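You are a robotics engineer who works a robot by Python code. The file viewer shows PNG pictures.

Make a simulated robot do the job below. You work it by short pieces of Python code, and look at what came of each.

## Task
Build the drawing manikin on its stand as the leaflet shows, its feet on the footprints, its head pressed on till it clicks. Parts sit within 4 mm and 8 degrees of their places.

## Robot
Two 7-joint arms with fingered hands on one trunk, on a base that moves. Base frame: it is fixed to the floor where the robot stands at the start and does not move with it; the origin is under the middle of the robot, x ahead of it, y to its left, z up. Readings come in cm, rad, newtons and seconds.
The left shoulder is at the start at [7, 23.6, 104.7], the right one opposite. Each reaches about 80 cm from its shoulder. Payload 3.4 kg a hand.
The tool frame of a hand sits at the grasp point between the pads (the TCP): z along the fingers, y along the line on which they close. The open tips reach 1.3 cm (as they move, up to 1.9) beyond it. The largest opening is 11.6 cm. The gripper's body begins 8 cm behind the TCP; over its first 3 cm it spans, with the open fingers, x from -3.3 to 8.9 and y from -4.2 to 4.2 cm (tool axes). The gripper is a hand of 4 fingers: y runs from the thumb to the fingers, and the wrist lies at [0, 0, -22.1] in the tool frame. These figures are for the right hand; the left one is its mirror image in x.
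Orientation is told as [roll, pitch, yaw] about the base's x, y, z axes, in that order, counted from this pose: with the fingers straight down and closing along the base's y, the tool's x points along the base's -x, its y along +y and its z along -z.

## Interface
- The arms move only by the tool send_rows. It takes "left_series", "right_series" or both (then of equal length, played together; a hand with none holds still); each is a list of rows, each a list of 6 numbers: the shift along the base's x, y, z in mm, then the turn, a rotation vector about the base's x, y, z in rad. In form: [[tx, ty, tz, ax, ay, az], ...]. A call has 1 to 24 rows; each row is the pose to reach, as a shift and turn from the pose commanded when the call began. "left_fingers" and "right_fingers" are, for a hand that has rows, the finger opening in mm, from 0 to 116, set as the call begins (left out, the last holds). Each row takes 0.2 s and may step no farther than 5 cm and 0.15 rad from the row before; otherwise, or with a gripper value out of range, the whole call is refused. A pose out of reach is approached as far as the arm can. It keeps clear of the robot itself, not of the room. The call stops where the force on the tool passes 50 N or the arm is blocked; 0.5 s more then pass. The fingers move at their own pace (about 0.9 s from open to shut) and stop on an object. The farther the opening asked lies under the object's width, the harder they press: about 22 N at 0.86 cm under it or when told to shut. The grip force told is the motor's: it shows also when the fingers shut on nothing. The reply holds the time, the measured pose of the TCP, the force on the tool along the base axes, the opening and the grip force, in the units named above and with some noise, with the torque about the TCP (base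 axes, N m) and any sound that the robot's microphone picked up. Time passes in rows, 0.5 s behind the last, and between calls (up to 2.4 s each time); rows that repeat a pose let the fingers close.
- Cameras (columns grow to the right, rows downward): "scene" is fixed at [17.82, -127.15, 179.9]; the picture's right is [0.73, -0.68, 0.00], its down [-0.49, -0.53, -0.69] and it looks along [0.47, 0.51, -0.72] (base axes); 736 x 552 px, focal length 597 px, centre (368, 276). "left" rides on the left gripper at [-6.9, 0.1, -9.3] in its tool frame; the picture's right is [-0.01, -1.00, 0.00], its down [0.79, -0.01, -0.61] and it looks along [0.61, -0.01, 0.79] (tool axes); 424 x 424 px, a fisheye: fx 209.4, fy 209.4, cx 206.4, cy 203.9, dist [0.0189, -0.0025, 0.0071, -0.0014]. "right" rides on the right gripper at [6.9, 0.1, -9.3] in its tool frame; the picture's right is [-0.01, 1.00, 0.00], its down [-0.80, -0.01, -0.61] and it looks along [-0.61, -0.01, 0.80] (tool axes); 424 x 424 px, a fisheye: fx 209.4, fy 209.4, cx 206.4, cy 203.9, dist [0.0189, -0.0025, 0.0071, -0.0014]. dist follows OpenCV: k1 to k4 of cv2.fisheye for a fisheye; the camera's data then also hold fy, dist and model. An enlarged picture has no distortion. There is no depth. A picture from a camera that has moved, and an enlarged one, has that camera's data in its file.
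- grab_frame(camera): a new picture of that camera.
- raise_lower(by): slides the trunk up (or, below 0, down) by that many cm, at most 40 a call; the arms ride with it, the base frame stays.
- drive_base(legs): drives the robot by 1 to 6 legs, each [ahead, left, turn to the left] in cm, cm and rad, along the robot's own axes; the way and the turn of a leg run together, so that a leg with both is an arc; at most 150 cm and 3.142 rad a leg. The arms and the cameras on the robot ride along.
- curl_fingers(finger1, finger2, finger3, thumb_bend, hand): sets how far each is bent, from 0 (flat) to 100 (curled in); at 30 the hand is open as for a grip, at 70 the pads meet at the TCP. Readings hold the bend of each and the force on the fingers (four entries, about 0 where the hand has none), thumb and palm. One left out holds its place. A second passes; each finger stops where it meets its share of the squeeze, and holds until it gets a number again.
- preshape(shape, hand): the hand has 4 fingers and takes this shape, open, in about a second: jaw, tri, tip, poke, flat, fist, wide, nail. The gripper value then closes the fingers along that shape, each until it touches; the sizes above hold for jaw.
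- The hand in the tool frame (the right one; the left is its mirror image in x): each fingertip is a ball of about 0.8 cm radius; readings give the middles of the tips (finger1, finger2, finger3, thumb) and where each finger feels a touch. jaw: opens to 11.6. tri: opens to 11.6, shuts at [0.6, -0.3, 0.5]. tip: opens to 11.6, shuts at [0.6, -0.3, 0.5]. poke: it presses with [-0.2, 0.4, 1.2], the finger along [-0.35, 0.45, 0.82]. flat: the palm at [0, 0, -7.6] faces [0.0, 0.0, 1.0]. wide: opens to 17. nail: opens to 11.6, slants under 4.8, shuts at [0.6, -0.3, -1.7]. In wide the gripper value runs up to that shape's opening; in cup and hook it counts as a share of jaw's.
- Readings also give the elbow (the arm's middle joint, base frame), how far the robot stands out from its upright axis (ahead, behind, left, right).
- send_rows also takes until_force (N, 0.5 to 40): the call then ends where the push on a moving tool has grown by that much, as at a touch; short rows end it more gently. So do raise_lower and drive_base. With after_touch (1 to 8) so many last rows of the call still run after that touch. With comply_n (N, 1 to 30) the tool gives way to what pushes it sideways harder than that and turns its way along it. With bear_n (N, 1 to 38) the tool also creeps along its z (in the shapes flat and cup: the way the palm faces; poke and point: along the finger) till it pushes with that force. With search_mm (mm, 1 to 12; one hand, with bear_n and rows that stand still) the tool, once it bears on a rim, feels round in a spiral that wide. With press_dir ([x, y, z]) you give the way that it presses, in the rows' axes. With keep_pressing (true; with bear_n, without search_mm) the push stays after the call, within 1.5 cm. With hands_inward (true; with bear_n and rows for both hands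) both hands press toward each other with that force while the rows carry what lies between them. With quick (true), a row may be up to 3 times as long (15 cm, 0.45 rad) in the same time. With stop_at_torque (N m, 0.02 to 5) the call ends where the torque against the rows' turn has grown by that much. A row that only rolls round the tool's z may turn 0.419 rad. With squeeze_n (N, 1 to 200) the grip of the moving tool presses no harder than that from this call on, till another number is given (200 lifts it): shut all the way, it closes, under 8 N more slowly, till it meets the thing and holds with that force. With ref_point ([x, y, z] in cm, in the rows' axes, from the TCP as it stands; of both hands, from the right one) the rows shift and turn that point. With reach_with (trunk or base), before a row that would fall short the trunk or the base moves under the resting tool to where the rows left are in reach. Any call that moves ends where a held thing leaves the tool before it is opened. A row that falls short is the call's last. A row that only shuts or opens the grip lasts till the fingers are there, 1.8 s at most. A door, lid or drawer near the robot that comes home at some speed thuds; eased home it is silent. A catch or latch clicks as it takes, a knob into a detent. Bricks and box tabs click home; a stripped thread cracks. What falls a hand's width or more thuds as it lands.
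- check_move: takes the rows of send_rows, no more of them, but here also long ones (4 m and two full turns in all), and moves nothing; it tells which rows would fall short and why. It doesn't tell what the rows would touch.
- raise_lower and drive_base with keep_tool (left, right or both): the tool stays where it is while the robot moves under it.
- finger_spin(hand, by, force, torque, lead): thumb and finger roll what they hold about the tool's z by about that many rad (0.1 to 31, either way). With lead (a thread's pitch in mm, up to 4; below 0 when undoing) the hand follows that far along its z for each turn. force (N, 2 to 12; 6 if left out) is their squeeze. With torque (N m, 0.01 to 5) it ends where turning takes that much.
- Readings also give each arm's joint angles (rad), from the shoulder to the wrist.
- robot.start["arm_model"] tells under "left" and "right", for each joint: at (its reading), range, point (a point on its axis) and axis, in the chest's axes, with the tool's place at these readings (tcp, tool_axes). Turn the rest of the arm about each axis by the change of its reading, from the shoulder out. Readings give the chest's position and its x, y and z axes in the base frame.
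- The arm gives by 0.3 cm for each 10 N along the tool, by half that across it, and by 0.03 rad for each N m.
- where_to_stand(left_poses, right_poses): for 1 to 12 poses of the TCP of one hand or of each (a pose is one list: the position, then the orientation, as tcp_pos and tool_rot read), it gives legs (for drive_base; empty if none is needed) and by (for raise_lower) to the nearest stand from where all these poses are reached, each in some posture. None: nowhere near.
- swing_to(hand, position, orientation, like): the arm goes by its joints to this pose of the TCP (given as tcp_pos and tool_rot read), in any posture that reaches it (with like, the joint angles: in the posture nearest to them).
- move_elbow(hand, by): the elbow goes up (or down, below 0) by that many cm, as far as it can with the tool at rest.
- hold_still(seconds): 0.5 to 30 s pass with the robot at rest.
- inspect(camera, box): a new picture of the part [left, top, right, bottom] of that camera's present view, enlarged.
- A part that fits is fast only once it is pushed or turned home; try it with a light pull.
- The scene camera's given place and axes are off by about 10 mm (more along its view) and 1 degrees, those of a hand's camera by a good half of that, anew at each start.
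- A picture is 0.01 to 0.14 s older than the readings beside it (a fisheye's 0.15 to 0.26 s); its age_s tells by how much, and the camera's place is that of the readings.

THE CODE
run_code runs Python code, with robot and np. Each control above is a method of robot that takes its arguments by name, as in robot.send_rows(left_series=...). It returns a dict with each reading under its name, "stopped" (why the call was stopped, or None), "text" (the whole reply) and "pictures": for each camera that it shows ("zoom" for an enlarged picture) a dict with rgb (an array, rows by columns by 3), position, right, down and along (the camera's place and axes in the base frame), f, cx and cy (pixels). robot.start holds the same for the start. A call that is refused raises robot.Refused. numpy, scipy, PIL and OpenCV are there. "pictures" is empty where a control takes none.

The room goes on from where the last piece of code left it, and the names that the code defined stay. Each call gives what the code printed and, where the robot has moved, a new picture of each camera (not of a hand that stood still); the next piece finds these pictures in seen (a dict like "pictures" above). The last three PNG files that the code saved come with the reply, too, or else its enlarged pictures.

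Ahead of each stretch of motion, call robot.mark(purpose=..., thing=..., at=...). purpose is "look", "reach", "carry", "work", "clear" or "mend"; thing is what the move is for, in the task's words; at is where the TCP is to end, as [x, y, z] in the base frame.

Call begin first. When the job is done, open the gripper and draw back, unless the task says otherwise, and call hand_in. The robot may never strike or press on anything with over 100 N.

Request:
begin()

```text
The code runs in /workdir/runs/start0.
t: 0.0
left_tcp_pos: [48.62, 5.54, 116.27]
left_tool_rot: [0.0, 0.0, 0.001]
left_ft_force: [0.3, 0.0, 0.1]
left_torque: [-0.05, 0.01, -0.02]
left_finger_gap: 11.58
left_gripper_force: 0.0
left_shape: jaw
left_bend: [30.0, 30.0, 30.0, 30.0]
left_finger forces: [0.0, 0.0, 0.0, 0.0, 0.1, 0.0]
left_fingertips: [[-1.87, 6.64, 0.5], [1.91, 6.57, 0.53], [1.86, -6.59, 0.46], [-1.89, -6.62, 0.45]]
left_joint angles: [2.375, 0.019, -1.892, 0.688, -0.822, 2.009, -0.864]
left_elbow: [26.73, 21.57, 123.93]
right_tcp_pos: [34.36, -22.56, 117.09]
right_tool_rot: [0.001, 0.001, 0.0]
right_ft_force: [0.6, 0.0, 0.6]
right_torque: [0.02, 0.01, 0.02]
right_finger_gap: 11.59
right_gripper_force: 0.0
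right_shape: jaw
right_bend: [30.0, 30.0, 30.0, 30.0]
right_finger forces: [0.0, 0.0, 0.0, 0.0, 0.0, 0.0]
right_fingertips: [[1.86, 6.65, 0.51], [-1.88, 6.59, 0.49], [-1.94, -6.6, 0.51], [1.89, -6.6, 0.5]]
right_joint angles: [-0.021, 2.559, 0.654, 1.623, -0.487, 1.848, 2.162]
right_elbow: [9.75, -37.24, 128.43]
trunk travel left (down, up): [-55.4, 38.6]
robot x, y, heading: [-0.17, 0.03, 0.006]
stands out: [58.1, 26.3, 29.6, 45.0]
chest position: [0.24, -0.07, 104.66]
chest axes: [[1.0, 0.0, -0.0022], [0.0, 1.0, 0.0008], [0.0022, -0.0008, 1.0]]
at 0 s; pictures: scene, right, left
```

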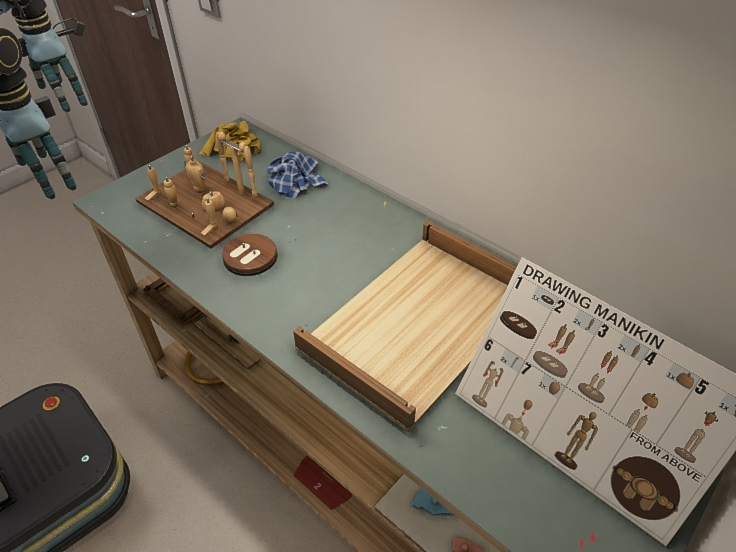

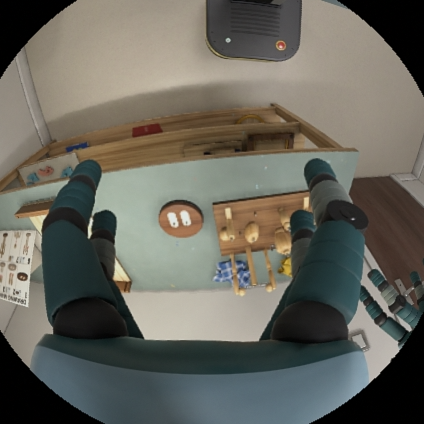

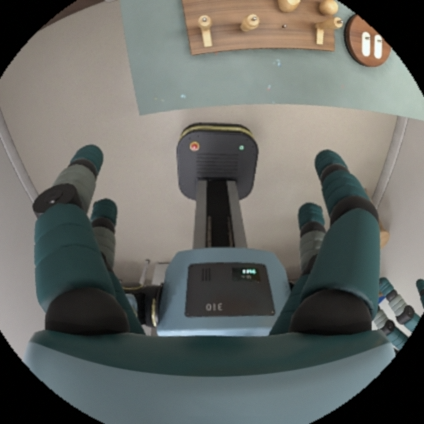

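```python
import numpy as np, cv2
from PIL import Image
print(robot.start.keys())
def save(p,name): Image.fromarray(np.asarray(p['rgb']).astype(np.uint8)).save(name)
def ins(cam,box,name=None):
    r=robot.inspect(camera=cam,box=box)
    p=r['pictures']['zoom']
    if name: save(p,name)
    return p
zl1=ins('scene',[450,250,736,550],'l1.png')
zp=ins('scene',[120,110,300,290],'parts.png')
print({k:(v if k!='rgb' else v.shape) for k,v in zp.items()})
print(robot.start['arm_model'])
```

```text
dict_keys(['stopped', 'text', 't', 'left_tcp_pos', 'left_tool_rot', 'left_ft_force', 'left_torque', 'left_finger_gap', 'left_gripper_force', 'left_shape', 'left_bend', 'left_finger forces', 'left_fingertips', 'left_joint angles', 'left_elbow', 'right_tcp_pos', 'right_tool_rot', 'right_ft_force', 'right_torque', 'right_finger_gap', 'right_gripper_force', 'right_shape', 'right_bend', 'right_finger forces', 'right_fingertips', 'right_joint angles', 'right_elbow', 'trunk travel left (down, up)', 'robot x, y, heading', 'stands out', 'chest position', 'chest axes', 'pictures', 'arm_model'])
{'position': array([  17.82, -127.15,  179.9 ]), 'right': array([ 0.7327, -0.6806,  0.    ]), 'down': array([-0.4909, -0.5284, -0.6927]), 'along': array([ 0.4714,  0.5075, -0.7213]), 'f': 1830.2, 'cx': 852.5, 'cy': 509.1, 'age_s': 0.074, 'rgb': (552, 736, 3)}
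{'left': {'at': [2.37539, 0.01833, -1.89176, 0.68801, -0.82188, 2.00887, -0.86324], 'range': [[-1.15192, 2.96706], [-0.40143, 2.56563], [-2.56563, 2.56563], [0.03491, 2.51327], [-2.86234, 2.86234], [-2.00713, 2.00713], [-3.00197, 3.00197]], 'point': [[6.77, 17.0, 0.01], [6.77, 23.69, 0.01], [12.44, 23.85, 5.93], [26.37, 21.49, 19.17], [33.77, 17.91, 25.09], [47.94, 5.78, 33.91], [47.96, 5.77, 28.42]], 'axis': [[0.0, -1.0, 0.0008], [-0.7222, 0.0005, 0.6917], [-0.6916, -0.0189, -0.722], [0.6813, 0.3149, -0.6608], [-0.6866, 0.5879, -0.4277], [0.6498, 0.7601, 0.0017], [-0.0041, 0.0012, 1.0]], 'slides': [False, False, False, False, False, False, False], 'tcp': [48.03, 5.75, 11.77], 'tool_axes': [[-1.0, -0.0003, -0.0041], [-0.0003, 1.0, -0.0012], [0.0041, -0.0012, -1.0]]}, 'right': {'at': [-0.02025, 2.55813, 0.65502, 1.62246, -0.48625, 1.84848, 2.16299], 'range': [[-1.15192, 2.96706], [-0.40143, 2.56563], [-2.56563, 2.56563], [0.03491, 2.51327], [-2.86234, 2.86234], [-2.00713, 2.00713], [-3.00197, 3.00197]], 'point': [[6.77, -16.84, 0.04], [6.77, -23.53, 0.04], [6.89, -28.04, 6.89], [9.47, -37.12, 23.79], [17.37, -33.41, 28.93], [33.82, -22.34, 34.65], [33.84, -22.34, 29.15]], 'axis': [[0.0, -1.0, 0.0008], [-0.9998, 0.0, 0.018], [0.015, -0.5503, 0.8348], [-0.6012, 0.6622, 0.4473], [0.7971, 0.5364, 0.2774], [-0.5578, 0.83, -0.0019], [0.004, 0.0004, -1.0]], 'slides': [False, False, False, False, False, False, False], 'tcp': [33.91, -22.34, 12.51], 'tool_axes': [[-1.0, 0.0005, -0.004], [0.0005, 1.0, 0.0004], [0.004, 0.0004, -1.0]]}}
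at 0 s; pictures: l1.png, parts.png
```

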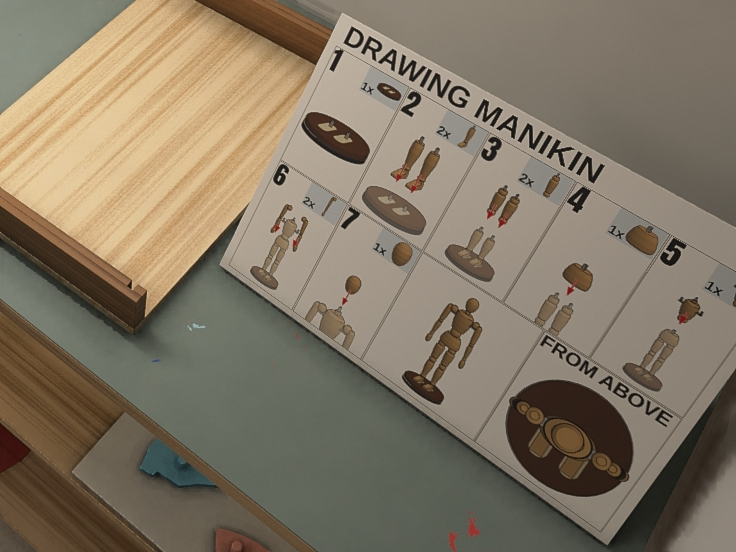

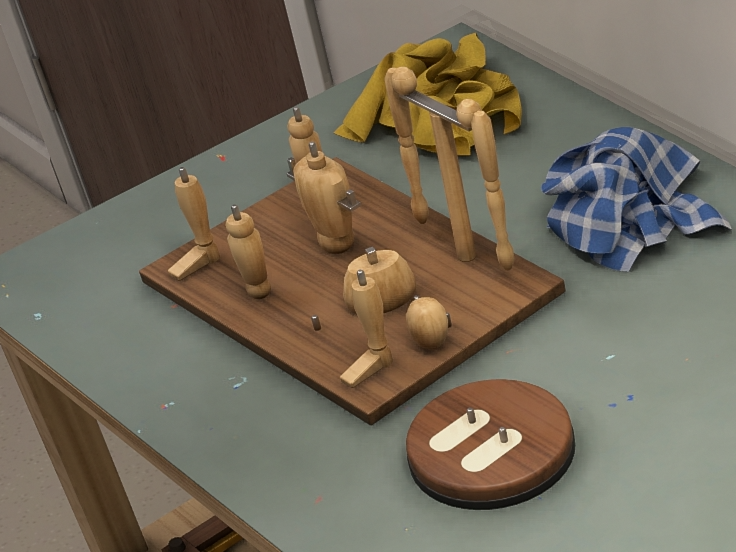

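```python
a=ins('scene',[480,255,610,385],'l1.png')
b=ins('scene',[570,305,736,455],'l2.png')
c=ins('scene',[455,330,580,455],'l3.png')
```

```text
at 0 s; pictures: l1.png, l2.png, l3.png
```

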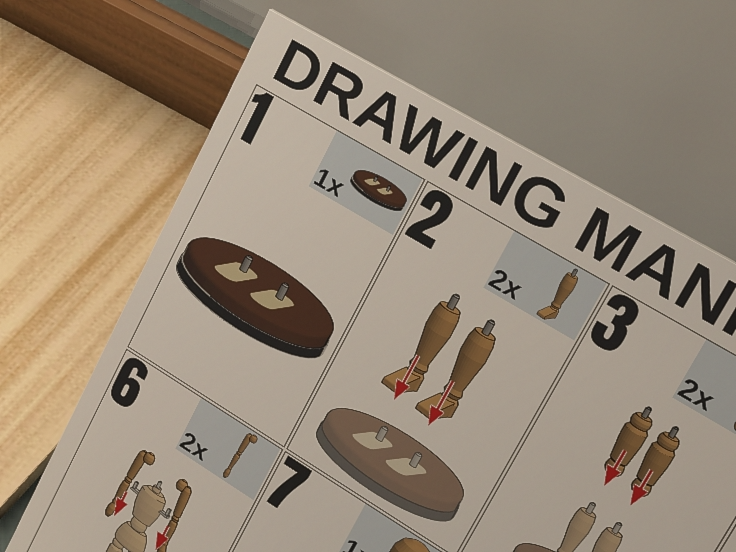

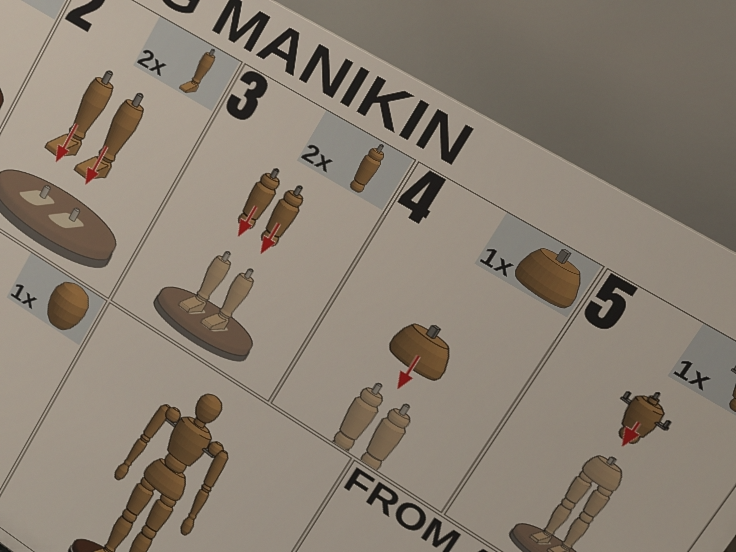

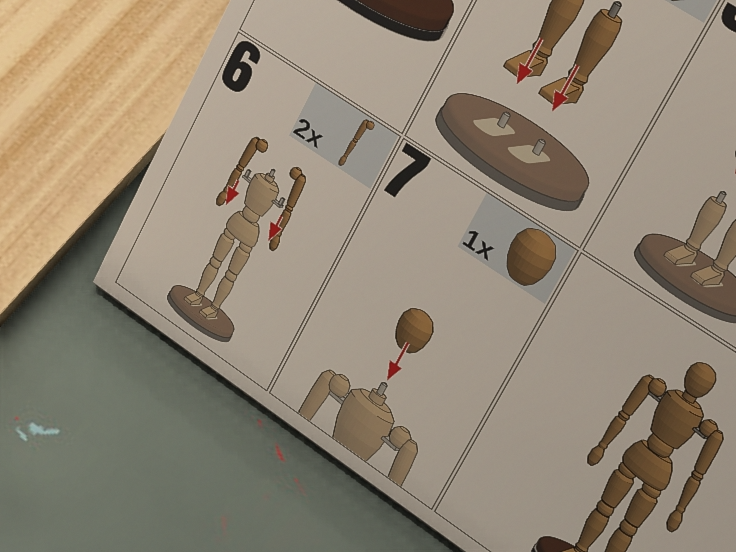

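```python
a=ins('scene',[540,390,700,530],'l1.png')
b=ins('scene',[135,135,235,225],'l2.png')
c=ins('scene',[185,120,285,210],'l3.png')
```

```text
at 0 s; pictures: l1.png, l2.png, l3.png
```

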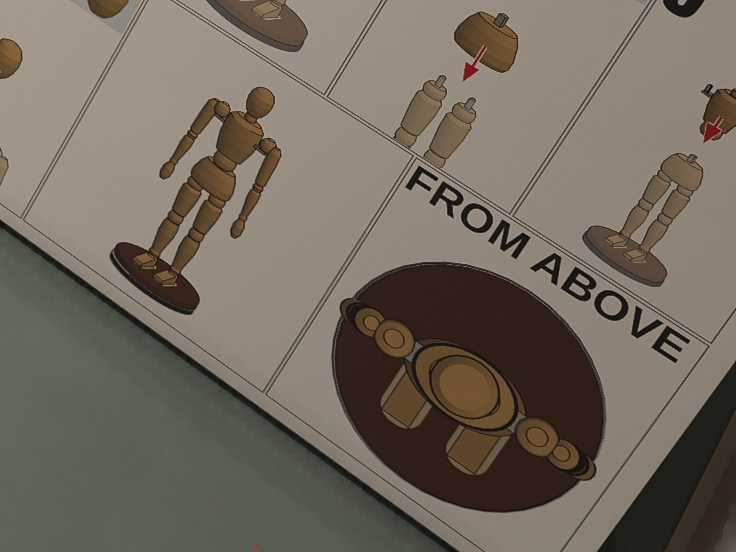

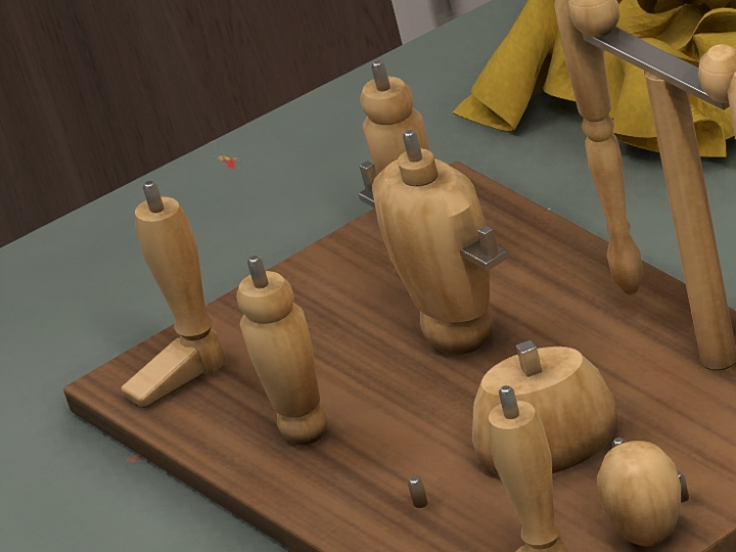

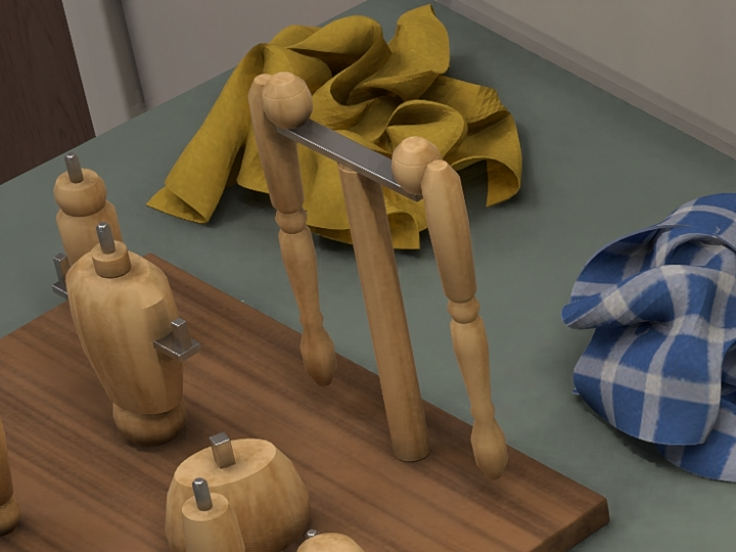

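```python
zr=ins('right',[150,170,310,310],'l1.png')
zl=ins('left',[170,0,400,100],'l2.png')
zs=ins('scene',[185,180,285,285],'l3.png')
for p in (zr,zl,zs): print({k:(v if k!='rgb' else v.shape) for k,v in p.items()})
for c,p in robot.start['pictures'].items(): print(c,{k:(v if k!='rgb' else v.shape) for k,v in p.items()})
```

```text
{'position': array([ 27.55, -22.62, 126.25]), 'right': array([0.0096, 1.    , 0.0022]), 'down': array([ 0.7953, -0.0089,  0.6062]), 'along': array([ 0.6062, -0.004 , -0.7953]), 'f': 475.7, 'cx': 143.0, 'cy': 110.2, 'age_s': 0.179, 'rgb': (424, 424, 3)}
{'position': array([ 55.38,   5.78, 125.53]), 'right': array([ 8.8e-03, -1.0e+00, -4.0e-04]), 'down': array([-0.7949, -0.0072,  0.6067]), 'along': array([-0.6066, -0.005 , -0.795 ]), 'f': 176.6, 'cx': 45.0, 'cy': 378.6, 'age_s': 0.22, 'rgb': (424, 424, 3)}
{'position': array([  17.82, -127.15,  179.9 ]), 'right': array([ 0.7327, -0.6806,  0.    ]), 'down': array([-0.4909, -0.5284, -0.6927]), 'along': array([ 0.4714,  0.5075, -0.7213]), 'f': 3137.4, 'cx': 1067.2, 'cy': 504.7, 'age_s': 0.074, 'rgb': (552, 736, 3)}
scene {'position': array([  17.82, -127.15,  179.9 ]), 'right': array([ 0.7327, -0.6806,  0.    ]), 'down': array([-0.4909, -0.5284, -0.6927]), 'along': array([ 0.4714,  0.5075, -0.7213]), 'f': 596.8, 'cx': 368.0, 'cy': 276.0, 'age_s': 0.074, 'rgb': (552, 736, 3)}
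right {'position': array([ 27.55, -22.62, 126.25]), 'right': array([0.0096, 1.    , 0.0022]), 'down': array([ 0.7953, -0.0089,  0.6062]), 'along': array([ 0.6062, -0.004 , -0.7953]), 'f': 209.4, 'cx': 206.4, 'cy': 203.9, 'fy': 209.4, 'dist': array([ 0.0189, -0.0025,  0.0071, -0.0014]), 'model': 'fisheye', 'age_s': 0.179, 'rgb': (424, 424, 3)}
left {'position': array([ 55.38,   5.78, 125.53]), 'right': array([ 8.8e-03, -1.0e+00, -4.0e-04]), 'down': array([-0.7949, -0.0072,  0.6067]), 'along': array([-0.6066, -0.005 , -0.795 ]), 'f': 209.4, 'cx': 206.4, 'cy': 203.9, 'fy': 209.4, 'dist': array([ 0.0189, -0.0025,  0.0071, -0.0014]), 'model': 'fisheye', 'age_s': 0.22, 'rgb': (424, 424, 3)}
at 0 s; pictures: l1.png, l2.png, l3.png
```

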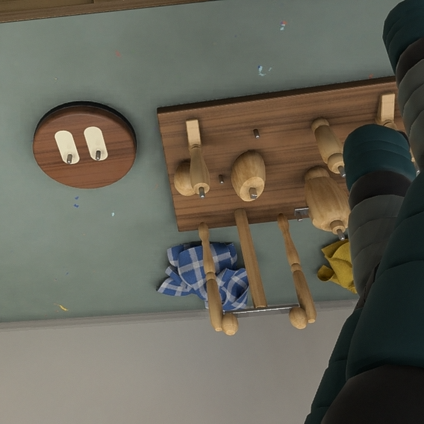

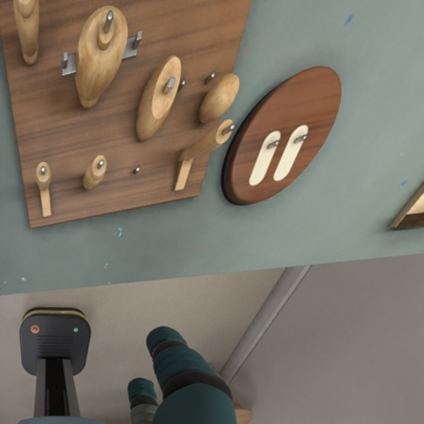

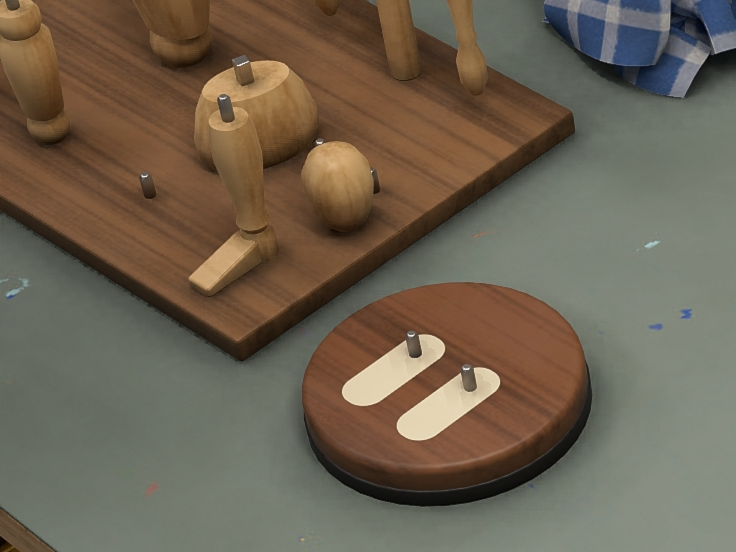

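```python
import pickle, os
def ray(p,u,v):
    if p.get('model')=='fisheye':
        K=np.array([[p['f'],0,p['cx']],[0,p['fy'],p['cy']],[0,0,1.]])
        xy=cv2.fisheye.undistortPoints(np.array([[[u,v]]],float),K,np.array(p['dist'],float))[0,0]
    else: xy=[(u-p['cx'])/p['f'],(v-p['cy'])/p['f']]
    d=np.array(p['along'])+xy[0]*np.array(p['right'])+xy[1]*np.array(p['down'])
    return np.array(p['position'],float),d/np.linalg.norm(d)
def proj(p,X):
    X=np.atleast_2d(np.array(X,float))-p['position']
    c=np.stack([X@p['right'],X@p['down'],X@p['along']],1)
    if p.get('model')=='fisheye':
        r=np.hypot(c[:,0],c[:,1]); th=np.arctan2(r,c[:,2]); k=p['dist']
        td=th*(1+k[0]*th**2+k[1]*th**4+k[2]*th**6+k[3]*th**8)
        return np.stack([p['cx']+p['f']*td*c[:,0]/r,p['cy']+p['fy']*td*c[:,1]/r],1)
    return np.stack([p['cx']+p['f']*c[:,0]/c[:,2],p['cy']+p['f']*c[:,1]/c[:,2]],1)
def tri(obs):
    A=np.zeros((3,3));b=np.zeros(3);rs=[ray(*o) for o in obs]
    for o,d in rs:
        M=np.eye(3)-np.outer(d,d);A+=M;b+=M@o
    X=np.linalg.solve(A,b)
    return X,[round(float(np.linalg.norm(np.cross(X-o,d))),2) for o,d in rs]
def onz(p,u,v,z):
    o,d=ray(p,u,v);return o+d*(z-o[2])/d[2]
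def big(p,name,s=2,box=None,grid=50):
    im=np.asarray(p['rgb']).astype(np.uint8)
    x0,y0=0,0
    if box: x0,y0,x1,y1=box; im=im[y0:y1,x0:x1]
    im=cv2.resize(im,None,fx=s,fy=s,interpolation=cv2.INTER_CUBIC).copy()
    Image.fromarray(im).save(name)
np.set_printoptions(precision=2,suppress=True,linewidth=160)
R1=ins('right',[155,190,225,260]); big(R1,'l1.png')
R2=ins('right',[210,185,300,275]); big(R2,'l2.png')
L1=ins('left',[300,0,400,80]); big(L1,'l3.png')
```

```text
at 0 s; pictures: l1.png, l2.png, l3.png
```

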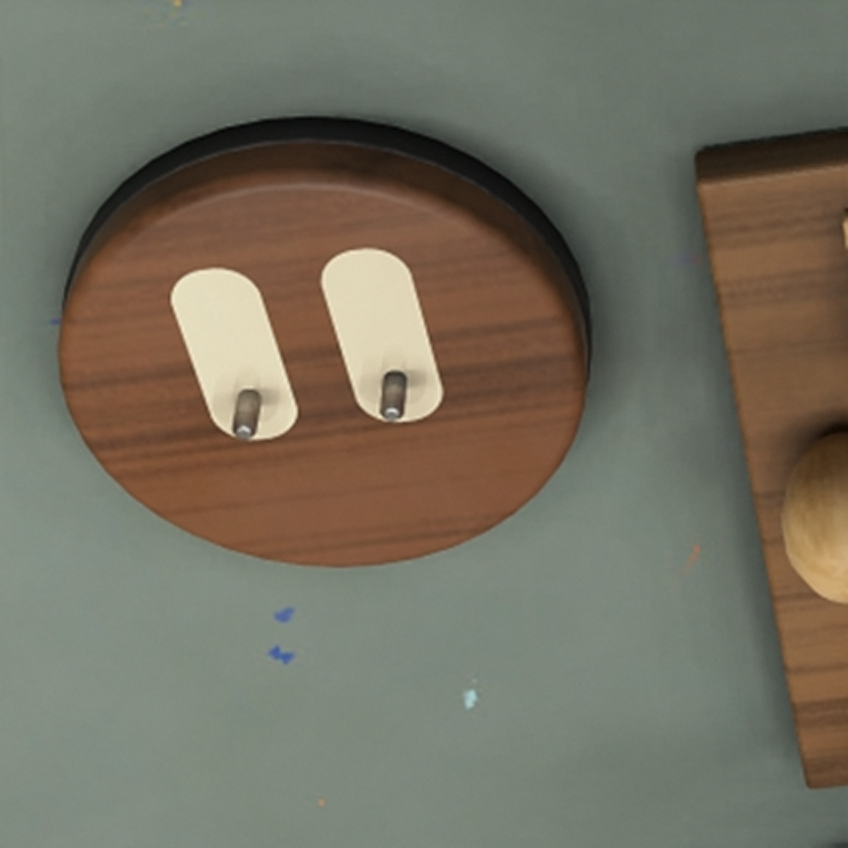

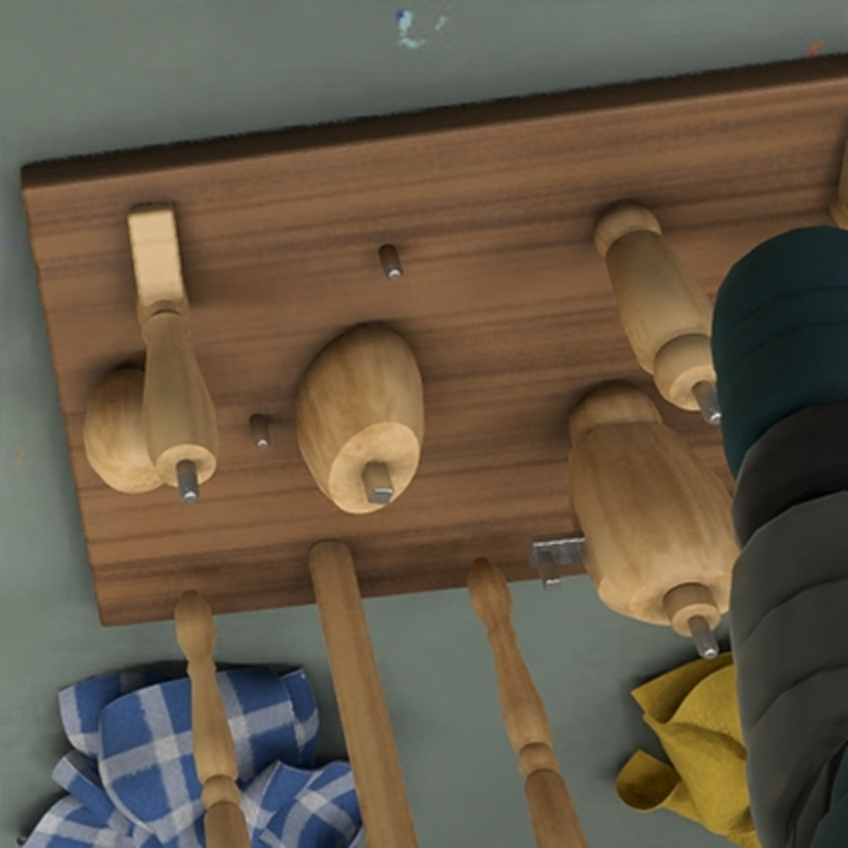

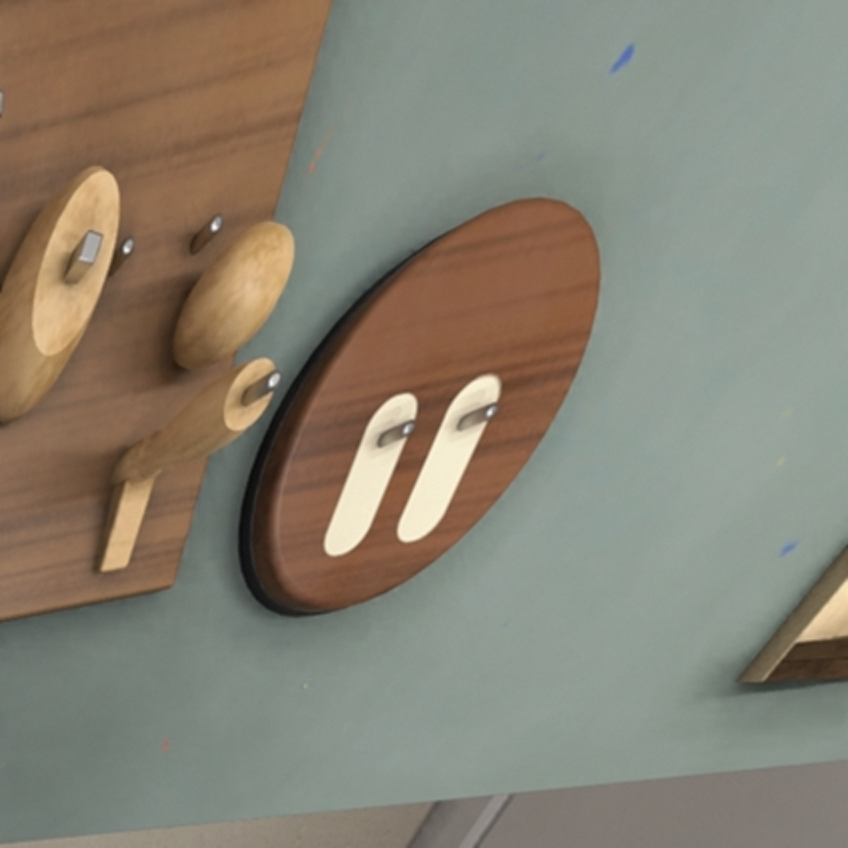

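```python
S1=zs # scene zoom [185,180,285,285]
S2=b  # scene zoom [135,135,235,225]
S3=c if isinstance(c,dict) else None
def h(p,u,v): return (p,u/2-0.25,v/2-0.25)
pts={
'pegL':[h(R1,392,413),h(L1,408,428),(S1,411,334)],
'pegR':[h(R1,244,432),h(L1,491,410),(S1,467,368)],
'shinR':[h(R2,190,494),h(L1,274,380),(S1,224,98)],
'pelvis':[h(R2,380,495),h(L1,90,246),(S1,240,60)],
'corner':[h(R2,22,188),h(L1,174,585),(S1,243,345)],
'blue':[h(R1,282,655),h(L1,623,58),(S1,686,314)],
'peg2':[h(R2,263,443),h(L1,127,246),(S1,319,141)],
'emptyF':[h(R2,394,273),(zl,137,170),(S1,145,176)],
'thighF':[h(R2,714,416),(zl,101,163),(S2,254,260)],
'neck':[h(R2,709,651),(zl,110,13),(S2,410,134)],
'shinL':[(zl,43,169),(S2,150,185)],
}
for k,o in pts.items():
    print(k,*tri(o),' hands only',tri(o[:2])[0])
```

```text
pegL [ 67.94 -29.18  82.12] [0.85, 0.32, 0.84]  hands only [ 67.61 -28.49  83.43]
pegR [ 68.51 -32.84  82.16] [0.84, 0.33, 0.85]  hands only [ 68.18 -32.09  83.44]
shinR [ 67.1  -16.94  89.22] [0.93, 0.29, 0.87]  hands only [ 66.68 -16.43  90.52]
pelvis [71.71 -9.77 84.97] [0.97, 0.22, 0.98]  hands only [71.24 -9.45 86.42]
corner [ 62.86 -21.84  79.55] [0.95, 0.38, 0.77]  hands only [ 62.43 -21.2   81.2 ]
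blue [ 79.69 -33.47  78.83] [1.31, 0.67, 0.81]  hands only [ 78.23 -32.13  81.07]
peg2 [ 73.36 -13.02  80.92] [0.99, 0.26, 0.99]  hands only [ 72.84 -12.63  82.49]
emptyF [65.5  -9.34 80.73] [1.01, 0.25, 0.86]  hands only [65.03 -9.02 82.41]
thighF [64.35 -1.63 88.61] [1.03, 0.19, 0.9]  hands only [63.88 -1.49 90.16]
neck [73.15 -0.24 90.22] [1.07, 0.2, 1.12]  hands only [72.54 -0.12 91.77]
shinL [63.77  6.16 87.48] [0.06, 0.06]  hands only [63.77  6.16 87.48]
at 0 s; pictures: none, as the robot has not moved
```

```python
from scipy.optimize import least_squares
from scipy.spatial.transform import Rotation as Rot
def meta(p,cam):
    m={k:(np.array(v,float) if isinstance(v,(list,np.ndarray)) else v) for k,v in p.items() if k!='rgb'}; m['cam']=cam
    M=np.stack([m['right'],m['down'],m['along']],1); U,_,Vt=np.linalg.svd(M); m['M']=U@Vt
    return m
CAL={c:np.zeros(6) for c in ('scene','left','right')}
def cor(m,cal=None):
    e=(cal or CAL)[m['cam']]
    M=m['M']@Rot.from_rotvec(e[3:]).as_matrix()
    q=dict(m); q['position']=m['position']+m['M']@e[:3]; q['right'],q['down'],q['along']=M.T
    return q
OBS=[]  # (name, meta, u, v, sigma_px)
def add(name,p,cam,u,v,s=1.5): OBS.append((name,meta(p,cam) if 'M' not in p else p,u,v,s))
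camof={id(R1):'right',id(R2):'right',id(L1):'left',id(zl):'left',id(S1):'scene',id(S2):'scene',id(zr):'right',id(zp):'scene'}
for k,o in pts.items():
    for p,u,v in o: add(k,p,camof[id(p)],u,v,1.5)
def more(k,*o):
    for p,u,v in o: add(k,p,camof[id(p)],u,v,2)
more('cyan',h(R1,470,697),(S1,652,244))
more('blue2',h(R1,284,614),(S1,656,327))
more('cornerB',h(R2,104,625),(S1,573,114))
more('cornerL',(zl,31,228),(S2,66,393))
more('peg3',h(L1,216,223),(S1,374,171))
more('shR',h(R2,551,584),(zl,139,35),(S2,486,231))
more('shL',(zl,65,56),(S2,366,165))
P={}
def BA(verbose=True):
    global P
    names=sorted({o[0] for o in OBS if sum(1 for q in OBS if q[0]==o[0])>1})
    obs=[o for o in OBS if o[0] in names]
    X0=[tri([(cor(o[1]),o[2],o[3]) for o in obs if o[0]==n])[0] for n in names]
    cams=list(CAL)
    sig={'scene':np.array([.7,.7,1.2,.012,.012,.012]),'left':np.array([.4,.4,.6,.007,.007,.007]),'right':np.array([.4,.4,.6,.007,.007,.007])}
    idx={n:i for i,n in enumerate(names)}
    groups={}
    for j,o in enumerate(obs): groups.setdefault(id(o[1]),[]).append(j)
    def res(x):
        cal={c:x[6*i:6*i+6] for i,c in enumerate(cams)}; X=x[18:].reshape(-1,3)
        r=np.zeros((len(obs),2))
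        for js in groups.values():
            q=cor(obs[js[0]][1],cal)
            r[js]=(proj(q,X[[idx[obs[j][0]] for j in js]])-np.array([obs[j][2:4] for j in js]))/np.array([[obs[j][4]] for j in js])
        return np.concatenate([r.ravel()]+[cal[c]/sig[c] for c in cams]+[extra(cal,{n:X[i] for n,i in idx.items()})])
    s=least_squares(res,np.concatenate([CAL[c] for c in cams]+X0),loss='soft_l1',f_scale=1.5,x_scale='jac')
    for i,c in enumerate(cams): CAL[c]=s.x[6*i:6*i+6]
    P.update({n:s.x[18:].reshape(-1,3)[i] for n,i in idx.items()})
    r=s.fun[:2*len(obs)].reshape(-1,2)
    if verbose:
        for c in cams: print(c,CAL[c][:3],np.degrees(CAL[c][3:]))
        for n in names: print(n,P[n],[ (o[1]['cam'][0],round(float(np.linalg.norm(r[j])*o[4]),1)) for j,o in enumerate(obs) if o[0]==n])
def extra(cal,X):
    e=[]
    for grp in (['pegL','pegR'],['corner','cornerB','cornerL'],['blue','blue2','cyan'],['emptyF','peg2','peg3'],['shinL','shinR'],['shL','shR']):
        z=np.array([X[g][2] for g in grp if g in X]); e+=list((z-z.mean())/0.05)
    return np.array(e)
BA()
```

```text
scene [ 0.01  0.14 -0.03] [ 0.65 -0.35  0.18]
left [-0.15  0.08  0.7 ] [0.59 0.01 0.25]
right [-0.11  0.34 -0.  ] [0.71 0.12 0.08]
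blue [ 79.12 -32.54  79.5 ] [('r', 7.4), ('l', 17.4), ('s', 9.5)]
blue2 [ 77.98 -32.41  79.51] [('r', 0.8), ('s', 0.5)]
corner [ 62.41 -21.2   80.63] [('r', 1.0), ('l', 1.3), ('s', 0.3)]
cornerB [ 84.07 -17.76  80.62] [('r', 1.4), ('s', 1.0)]
cornerL [57.68  8.52 80.62] [('l', 0.5), ('s', 0.2)]
cyan [ 81.52 -27.44  79.51] [('r', 0.3), ('s', 0.2)]
emptyF [64.88 -9.03 82.13] [('r', 0.2), ('l', 0.5), ('s', 0.3)]
neck [72.37 -0.13 91.47] [('r', 0.3), ('l', 0.2), ('s', 0.2)]
peg2 [ 72.66 -12.62  82.14] [('r', 0.9), ('l', 2.3), ('s', 1.7)]
peg3 [ 73.31 -16.38  82.13] [('l', 0.8), ('s', 1.0)]
pegL [ 67.37 -28.49  83.11] [('r', 1.0), ('l', 2.2), ('s', 0.9)]
pegR [ 67.94 -32.1   83.11] [('r', 1.2), ('l', 2.5), ('s', 1.2)]
pelvis [71.01 -9.44 86.2 ] [('r', 0.9), ('l', 1.1), ('s', 0.9)]
shL [71.7   3.71 88.28] [('l', 0.2), ('s', 0.1)]
shR [72.91 -4.05 88.28] [('r', 0.6), ('l', 0.3), ('s', 0.4)]
shinL [63.15  6.02 90.16] [('l', 1.8), ('s', 0.7)]
shinR [ 66.56 -16.42  90.18] [('r', 0.1), ('l', 1.1), ('s', 1.2)]
thighF [63.77 -1.51 89.96] [('r', 0.6), ('l', 2.1), ('s', 0.7)]
at 0 s; pictures: none, as the robot has not moved
```

```python
OBS[:]=[o for o in OBS if not(o[0]=='blue' and o[1]['cam']=='left')]
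BA(False)
def zoomat(cam,X,half=None,full=None):
    full=full or robot.grab_frame(camera=cam)['pictures'][cam]
    u,v=proj(cor(meta(full,cam)),X)[0]
    if cam=='scene': hw=half or 61; box=[u-hw,v-hw*.75,u+hw,v+hw*.75]
    else: hw=half or 35; box=[u-hw,v-hw,u+hw,v+hw]
    W,H=(736,552) if cam=='scene' else (424,424)
    box=[int(round(min(max(b,0),lim))) for b,lim in zip(box,(W,H,W,H))]
    p=ins(cam,box); m=meta(p,cam); m['rgb']=np.asarray(p['rgb']).astype(np.uint8); return m
def rect(m,C,w=3,z0=-1,z1=11,s=50):
    # resample onto the vertical plane through C that faces the camera
    q=cor(m); d=np.array(C)-q['position']; d[2]=0; d/=np.linalg.norm(d); r=np.array([d[1],-d[0],0])
    xs=np.arange(-w*s,w*s+1)/s; zs_=np.arange(z1*s,z0*s-1,-1)/s
    G=np.array(C)[None,None]+xs[None,:,None]*r+zs_[:,None,None]*np.array([0,0,1.])
    uv=proj(q,G.reshape(-1,3)).reshape(len(zs_),len(xs),2).astype(np.float32)
    im=cv2.remap(m['rgb'],uv[...,0],uv[...,1],cv2.INTER_CUBIC)
    for k in range(int(np.ceil(z0)),int(z1)+1):
        y=int((z1-k)*s); cv2.line(im,(0,y),(12,y),(255,255,255),1); cv2.putText(im,str(k),(14,y+4),0,.4,(255,255,255),1)
        for j in range(-int(w),int(w)+1): cv2.circle(im,(int((w+j)*s),y),1,(0,255,255) if j else (255,0,0),-1)
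    return im
SC=robot.start['pictures']['scene']
ZT=P['corner'][2]
ims=[]
for n in ('shinL','thighF','neck','pelvis'):
    C=np.array([*P[n][:2],ZT]); m=zoomat('scene',C+[0,0,5],full=SC); ims.append(rect(m,C,w=3 if n in('shinL','thighF') else 4,z0=-3,z1=12,s=45))
Image.fromarray(np.hstack(ims)).save('l1.png')
m=zoomat('scene',[80,-8,90],full=SC); save(m,'l2.png'); SA=m
RA=zoomat('right',[80,-8,92],half=35,full=robot.start['pictures']['right']); big(RA,'l3.png')
```

```text
at 0 s; pictures: l1.png, l2.png, l3.png
```

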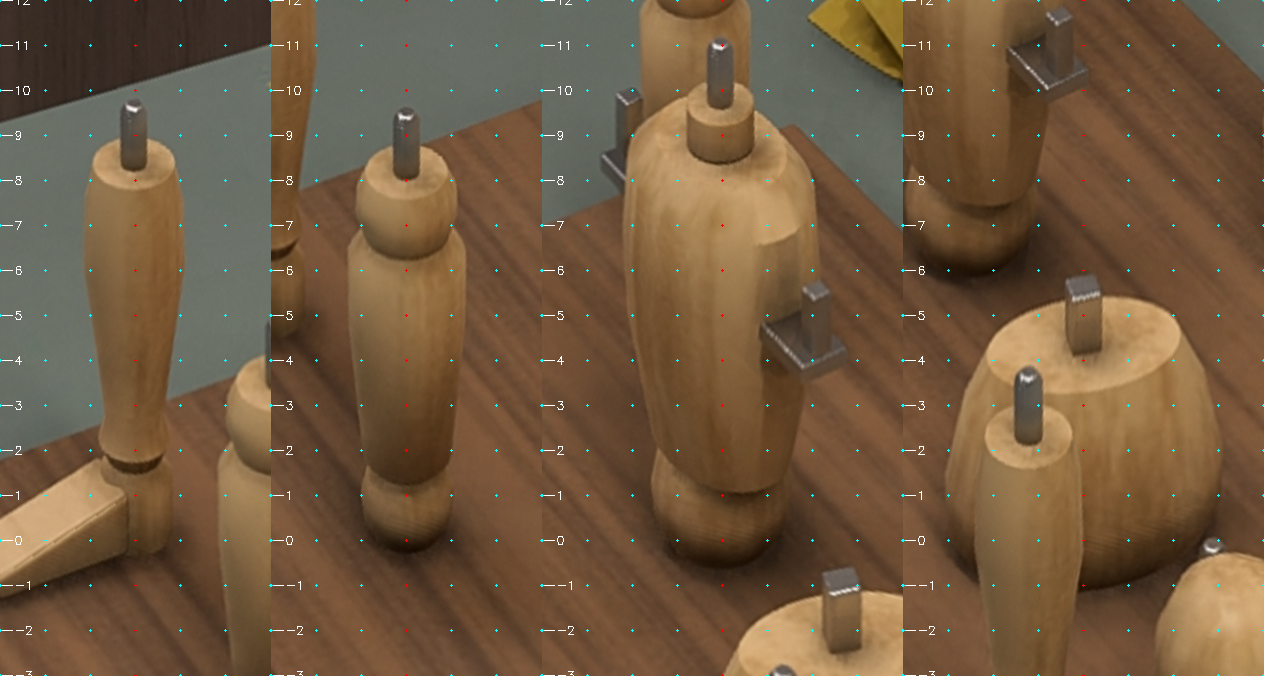

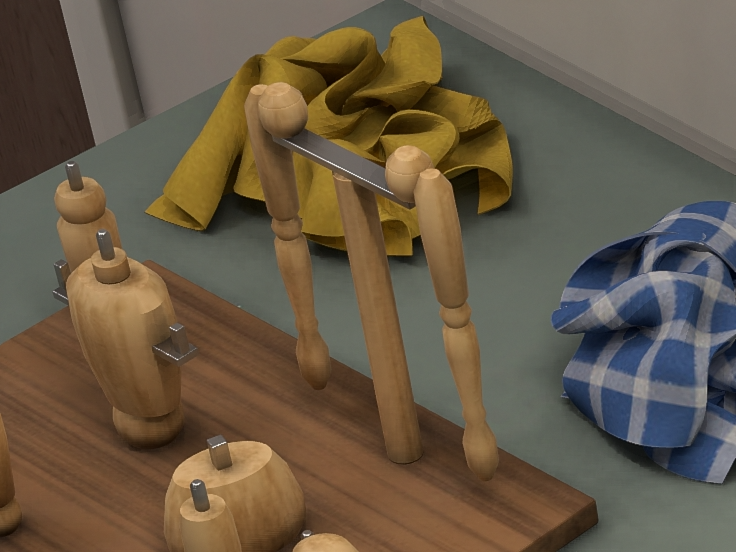

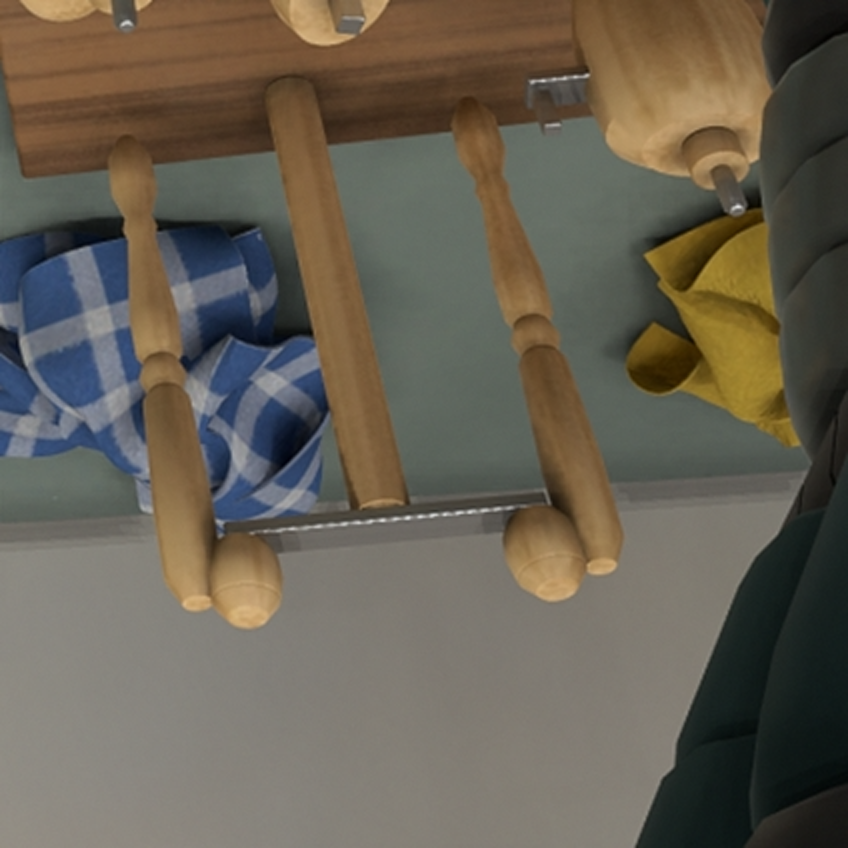

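```python
def add2(name,m,u,v,s=2): OBS.append((name,m,u/2-.25,v/2-.25,s))
for n,(a_,b_) in {'ballL':((280,90),(556,591)),'upL':((258,89),(601,567)),'ballR':((407,153),(249,619)),'upR':((430,173),(197,604))}.items():
    OBS.append((n,SA,*a_,2)); add2(n,RA,*b_)
BA(False)
for n in ('ballL','upL','ballR','upR'): print(n,P[n])
s2=cor(meta(S2,'scene'))
print('thighB',onz(s2,379,65,P['thighF'][2]))
s1=cor(meta(S1,'scene')); r1=cor(meta(R1,'right'))
print('head',tri([(s1,338,184),(cor(meta(L1,'left')),235/2,294/2),(cor(meta(R2,'right')),131/2,428/2)]))
zs_=P['pegL'][2]-1.25
print('toes',onz(r1,364/2,249/2,zs_),onz(r1,212/2,268/2,zs_),'heels',onz(r1,402/2,421/2,zs_),onz(r1,258/2,439/2,zs_))
sc=cor(meta(SC,'scene'))
print('table edge',[onz(sc,*uv,79.5) for uv in [(75,205),(300,392),(243,115)]])
print('leg foot',onz(sc,160,388,0))
print('base front',[onz(sc,*uv,22) for uv in [(75,385),(122,460)]])
YAW=np.radians(99)
poses=[[63.2,6,87],[66.5,-16.4,87],[71,6,87],[67.9,-32,88],[80,-3,98],[81,-12,98],[67.6,-30,115]]
for po in ([poses[:4]+[poses[4]],poses]):
    r=robot.where_to_stand(right_poses=[p+[0,0,YAW] for p in po]); print(r['text'])
```

```text
ballL [79.18 -5.19 98.4 ]
upL [78.79 -3.99 98.02]
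ballR [ 80.32 -12.98  98.5 ]
upR [ 80.51 -14.24  98.02]
thighB [74.93  7.78 90.28]
head (array([ 70.79, -17.29,  83.62]), [0.05, 0.17, 0.13])
toes [ 63.38 -28.78  82.06] [ 63.92 -32.38  82.06] heels [ 68.84 -28.23  82.06] [ 69.41 -31.84  82.06]
table edge [array([44.77, 19.07, 79.5 ]), array([ 52.74, -68.79,  79.5 ]), array([104.43,  27.23,  79.5 ])]
leg foot [44.71 12.54  0.  ]
base front [array([22.15, 14.68, 22.  ]), array([ 21.26, -19.16,  22.  ])]
legs: [[15.0, 7.5, 0.0], [0.0, 0.0, 0.524]]
by: 10.0
legs: [[15.0, 7.5, 0.0], [0.0, 0.0, 0.524]]
by: 10.0
at 0 s; pictures: scene
```

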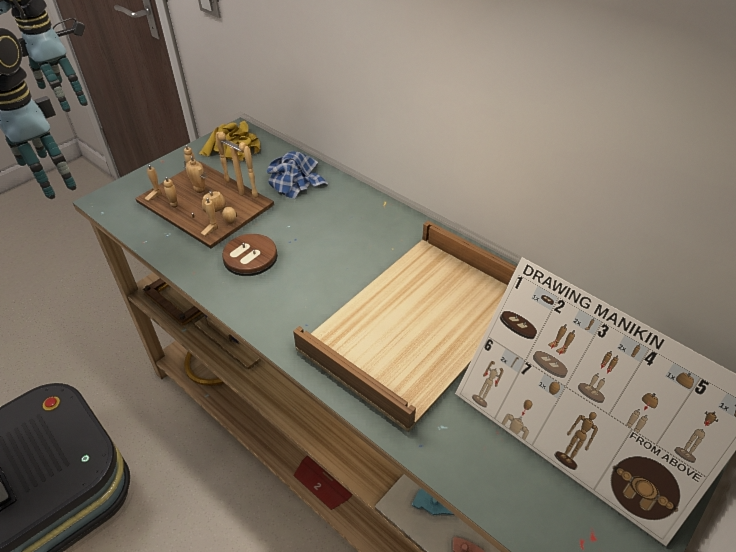

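```python
R0=cor(meta(robot.start['pictures']['right'],'right')); L0=cor(meta(robot.start['pictures']['left'],'left'))
b_,e=tri([(R0,281,45),(L0,194,146),(sc,51,403)]); print(b_,e)
for z in (b_[2]-2,b_[2]-8):
  print(z,[onz(L0,*uv,z)[:2] for uv in [(177,160),(181,131),(195,124),(217,123),(240,125),(254,135),(258,160)]])
  print(z,[onz(R0,*uv,z)[:2] for uv in [(206,20),(208,47),(220,58),(255,62),(288,61),(299,52),(302,20)]])
for uv in [(160,378),(250,458),(340,535)]: print('shelf',onz(sc,*uv,10))
zb=ins('right',[180,0,330,150]); big(zb,'l1.png')
```

```text
[14.28 12.24 22.81] [0.14, 0.56, 0.42]
20.811476565827356 [array([ 5.79, 21.66]), array([22.49, 18.66]), array([26.19, 11.41]), array([26.82,  0.34]), array([ 26.17, -11.4 ]), array([ 21.11, -19.24]), array([  6.61, -23.21])]
20.811476565827356 [array([  4.05, -22.2 ]), array([ 17.46, -21.4 ]), array([ 22.82, -15.9 ]), array([23.92,  0.64]), array([21.48, 17.09]), array([15.94, 22.51]), array([-1.01, 23.12])]
14.811476565827356 [array([ 2.95, 22.58]), array([20.6 , 19.41]), array([24.52, 11.74]), array([25.19,  0.03]), array([ 24.5 , -12.38]), array([ 19.15, -20.67]), array([  3.81, -24.87])]
14.811476565827356 [array([  2.71, -22.18]), array([ 16.88, -21.34]), array([ 22.55, -15.52]), array([23.71,  1.96]), array([21.14, 19.34]), array([15.28, 25.07]), array([-2.64, 25.72])]
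shelf [45.21  8.47 10.  ]
shelf [ 50.94 -37.05  10.  ]
shelf [ 56.15 -73.55  10.  ]
at 0 s; pictures: l1.png
```

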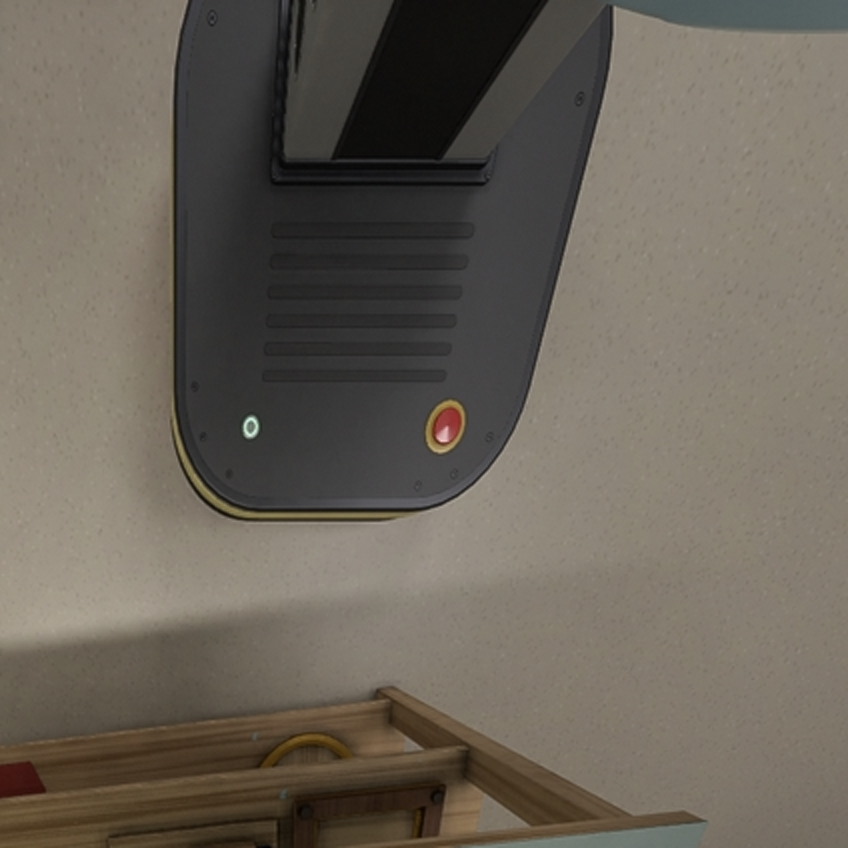

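```python
robot.mark(purpose='reach',thing='first lower leg',at=[66.6,-16.4,88])
r=robot.drive_base(legs=[[15.3,5.1,0.26]])
print(r['stopped'],r['robot x, y, heading'])
r=robot.preshape(shape='tip',hand='right')
print(r['text'])
```

```text
None [14.5, 7.16, 0.27]
t: 3.3
left_tcp_pos: [59.99, 25.3, 116.3]
left_tool_rot: [0.002, 0.001, 0.268]
left_ft_force: [0.6, 0.9, 0.0]
left_torque: [-0.01, -0.03, 0.02]
left_finger_gap: 11.58
left_gripper_force: 0.0
left_shape: jaw
left_bend: [30.0, 30.0, 30.0, 30.0]
left_finger forces: [0.0, 0.1, 0.0, 0.0, 0.1, 0.1]
left_fingertips: [[-1.87, 6.64, 0.5], [1.91, 6.57, 0.53], [1.86, -6.59, 0.46], [-1.89, -6.62, 0.45]]
left_joint angles: [2.375, 0.017, -1.892, 0.686, -0.822, 2.011, -0.864]
left_elbow: [34.72, 34.99, 123.87]
right_tcp_pos: [53.75, -5.39, 116.99]
right_tool_rot: [0.004, 0.002, 0.268]
right_ft_force: [0.4, -0.3, -0.1]
right_torque: [-0.01, -0.02, -0.02]
right_finger_gap: 11.59
right_gripper_force: 0.1
right_shape: tip
right_bend: [30.0, 30.0, 30.0, 30.0]
right_finger forces: [0.1, 0.1, 0.1, 0.1, 0.1, 0.1]
right_fingertips: [[1.86, 6.65, 0.51], [-1.88, 6.59, 0.49], [-1.94, -6.6, 0.51], [1.89, -6.6, 0.5]]
right_joint angles: [-0.021, 2.559, 0.654, 1.621, -0.485, 1.848, 2.162]
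right_elbow: [33.89, -26.1, 128.31]
trunk travel left (down, up): [-55.4, 38.6]
robot x, y, heading: [14.5, 7.16, 0.27]
stands out: [58.1, 26.3, 29.6, 45.0]
chest position: [14.97, 7.12, 104.77]
chest axes: [[0.9642, 0.2652, -0.0022], [-0.2652, 0.9642, 0.0008], [0.0023, -0.0002, 1.0]]
at 3 s; pictures: scene, right, left
```

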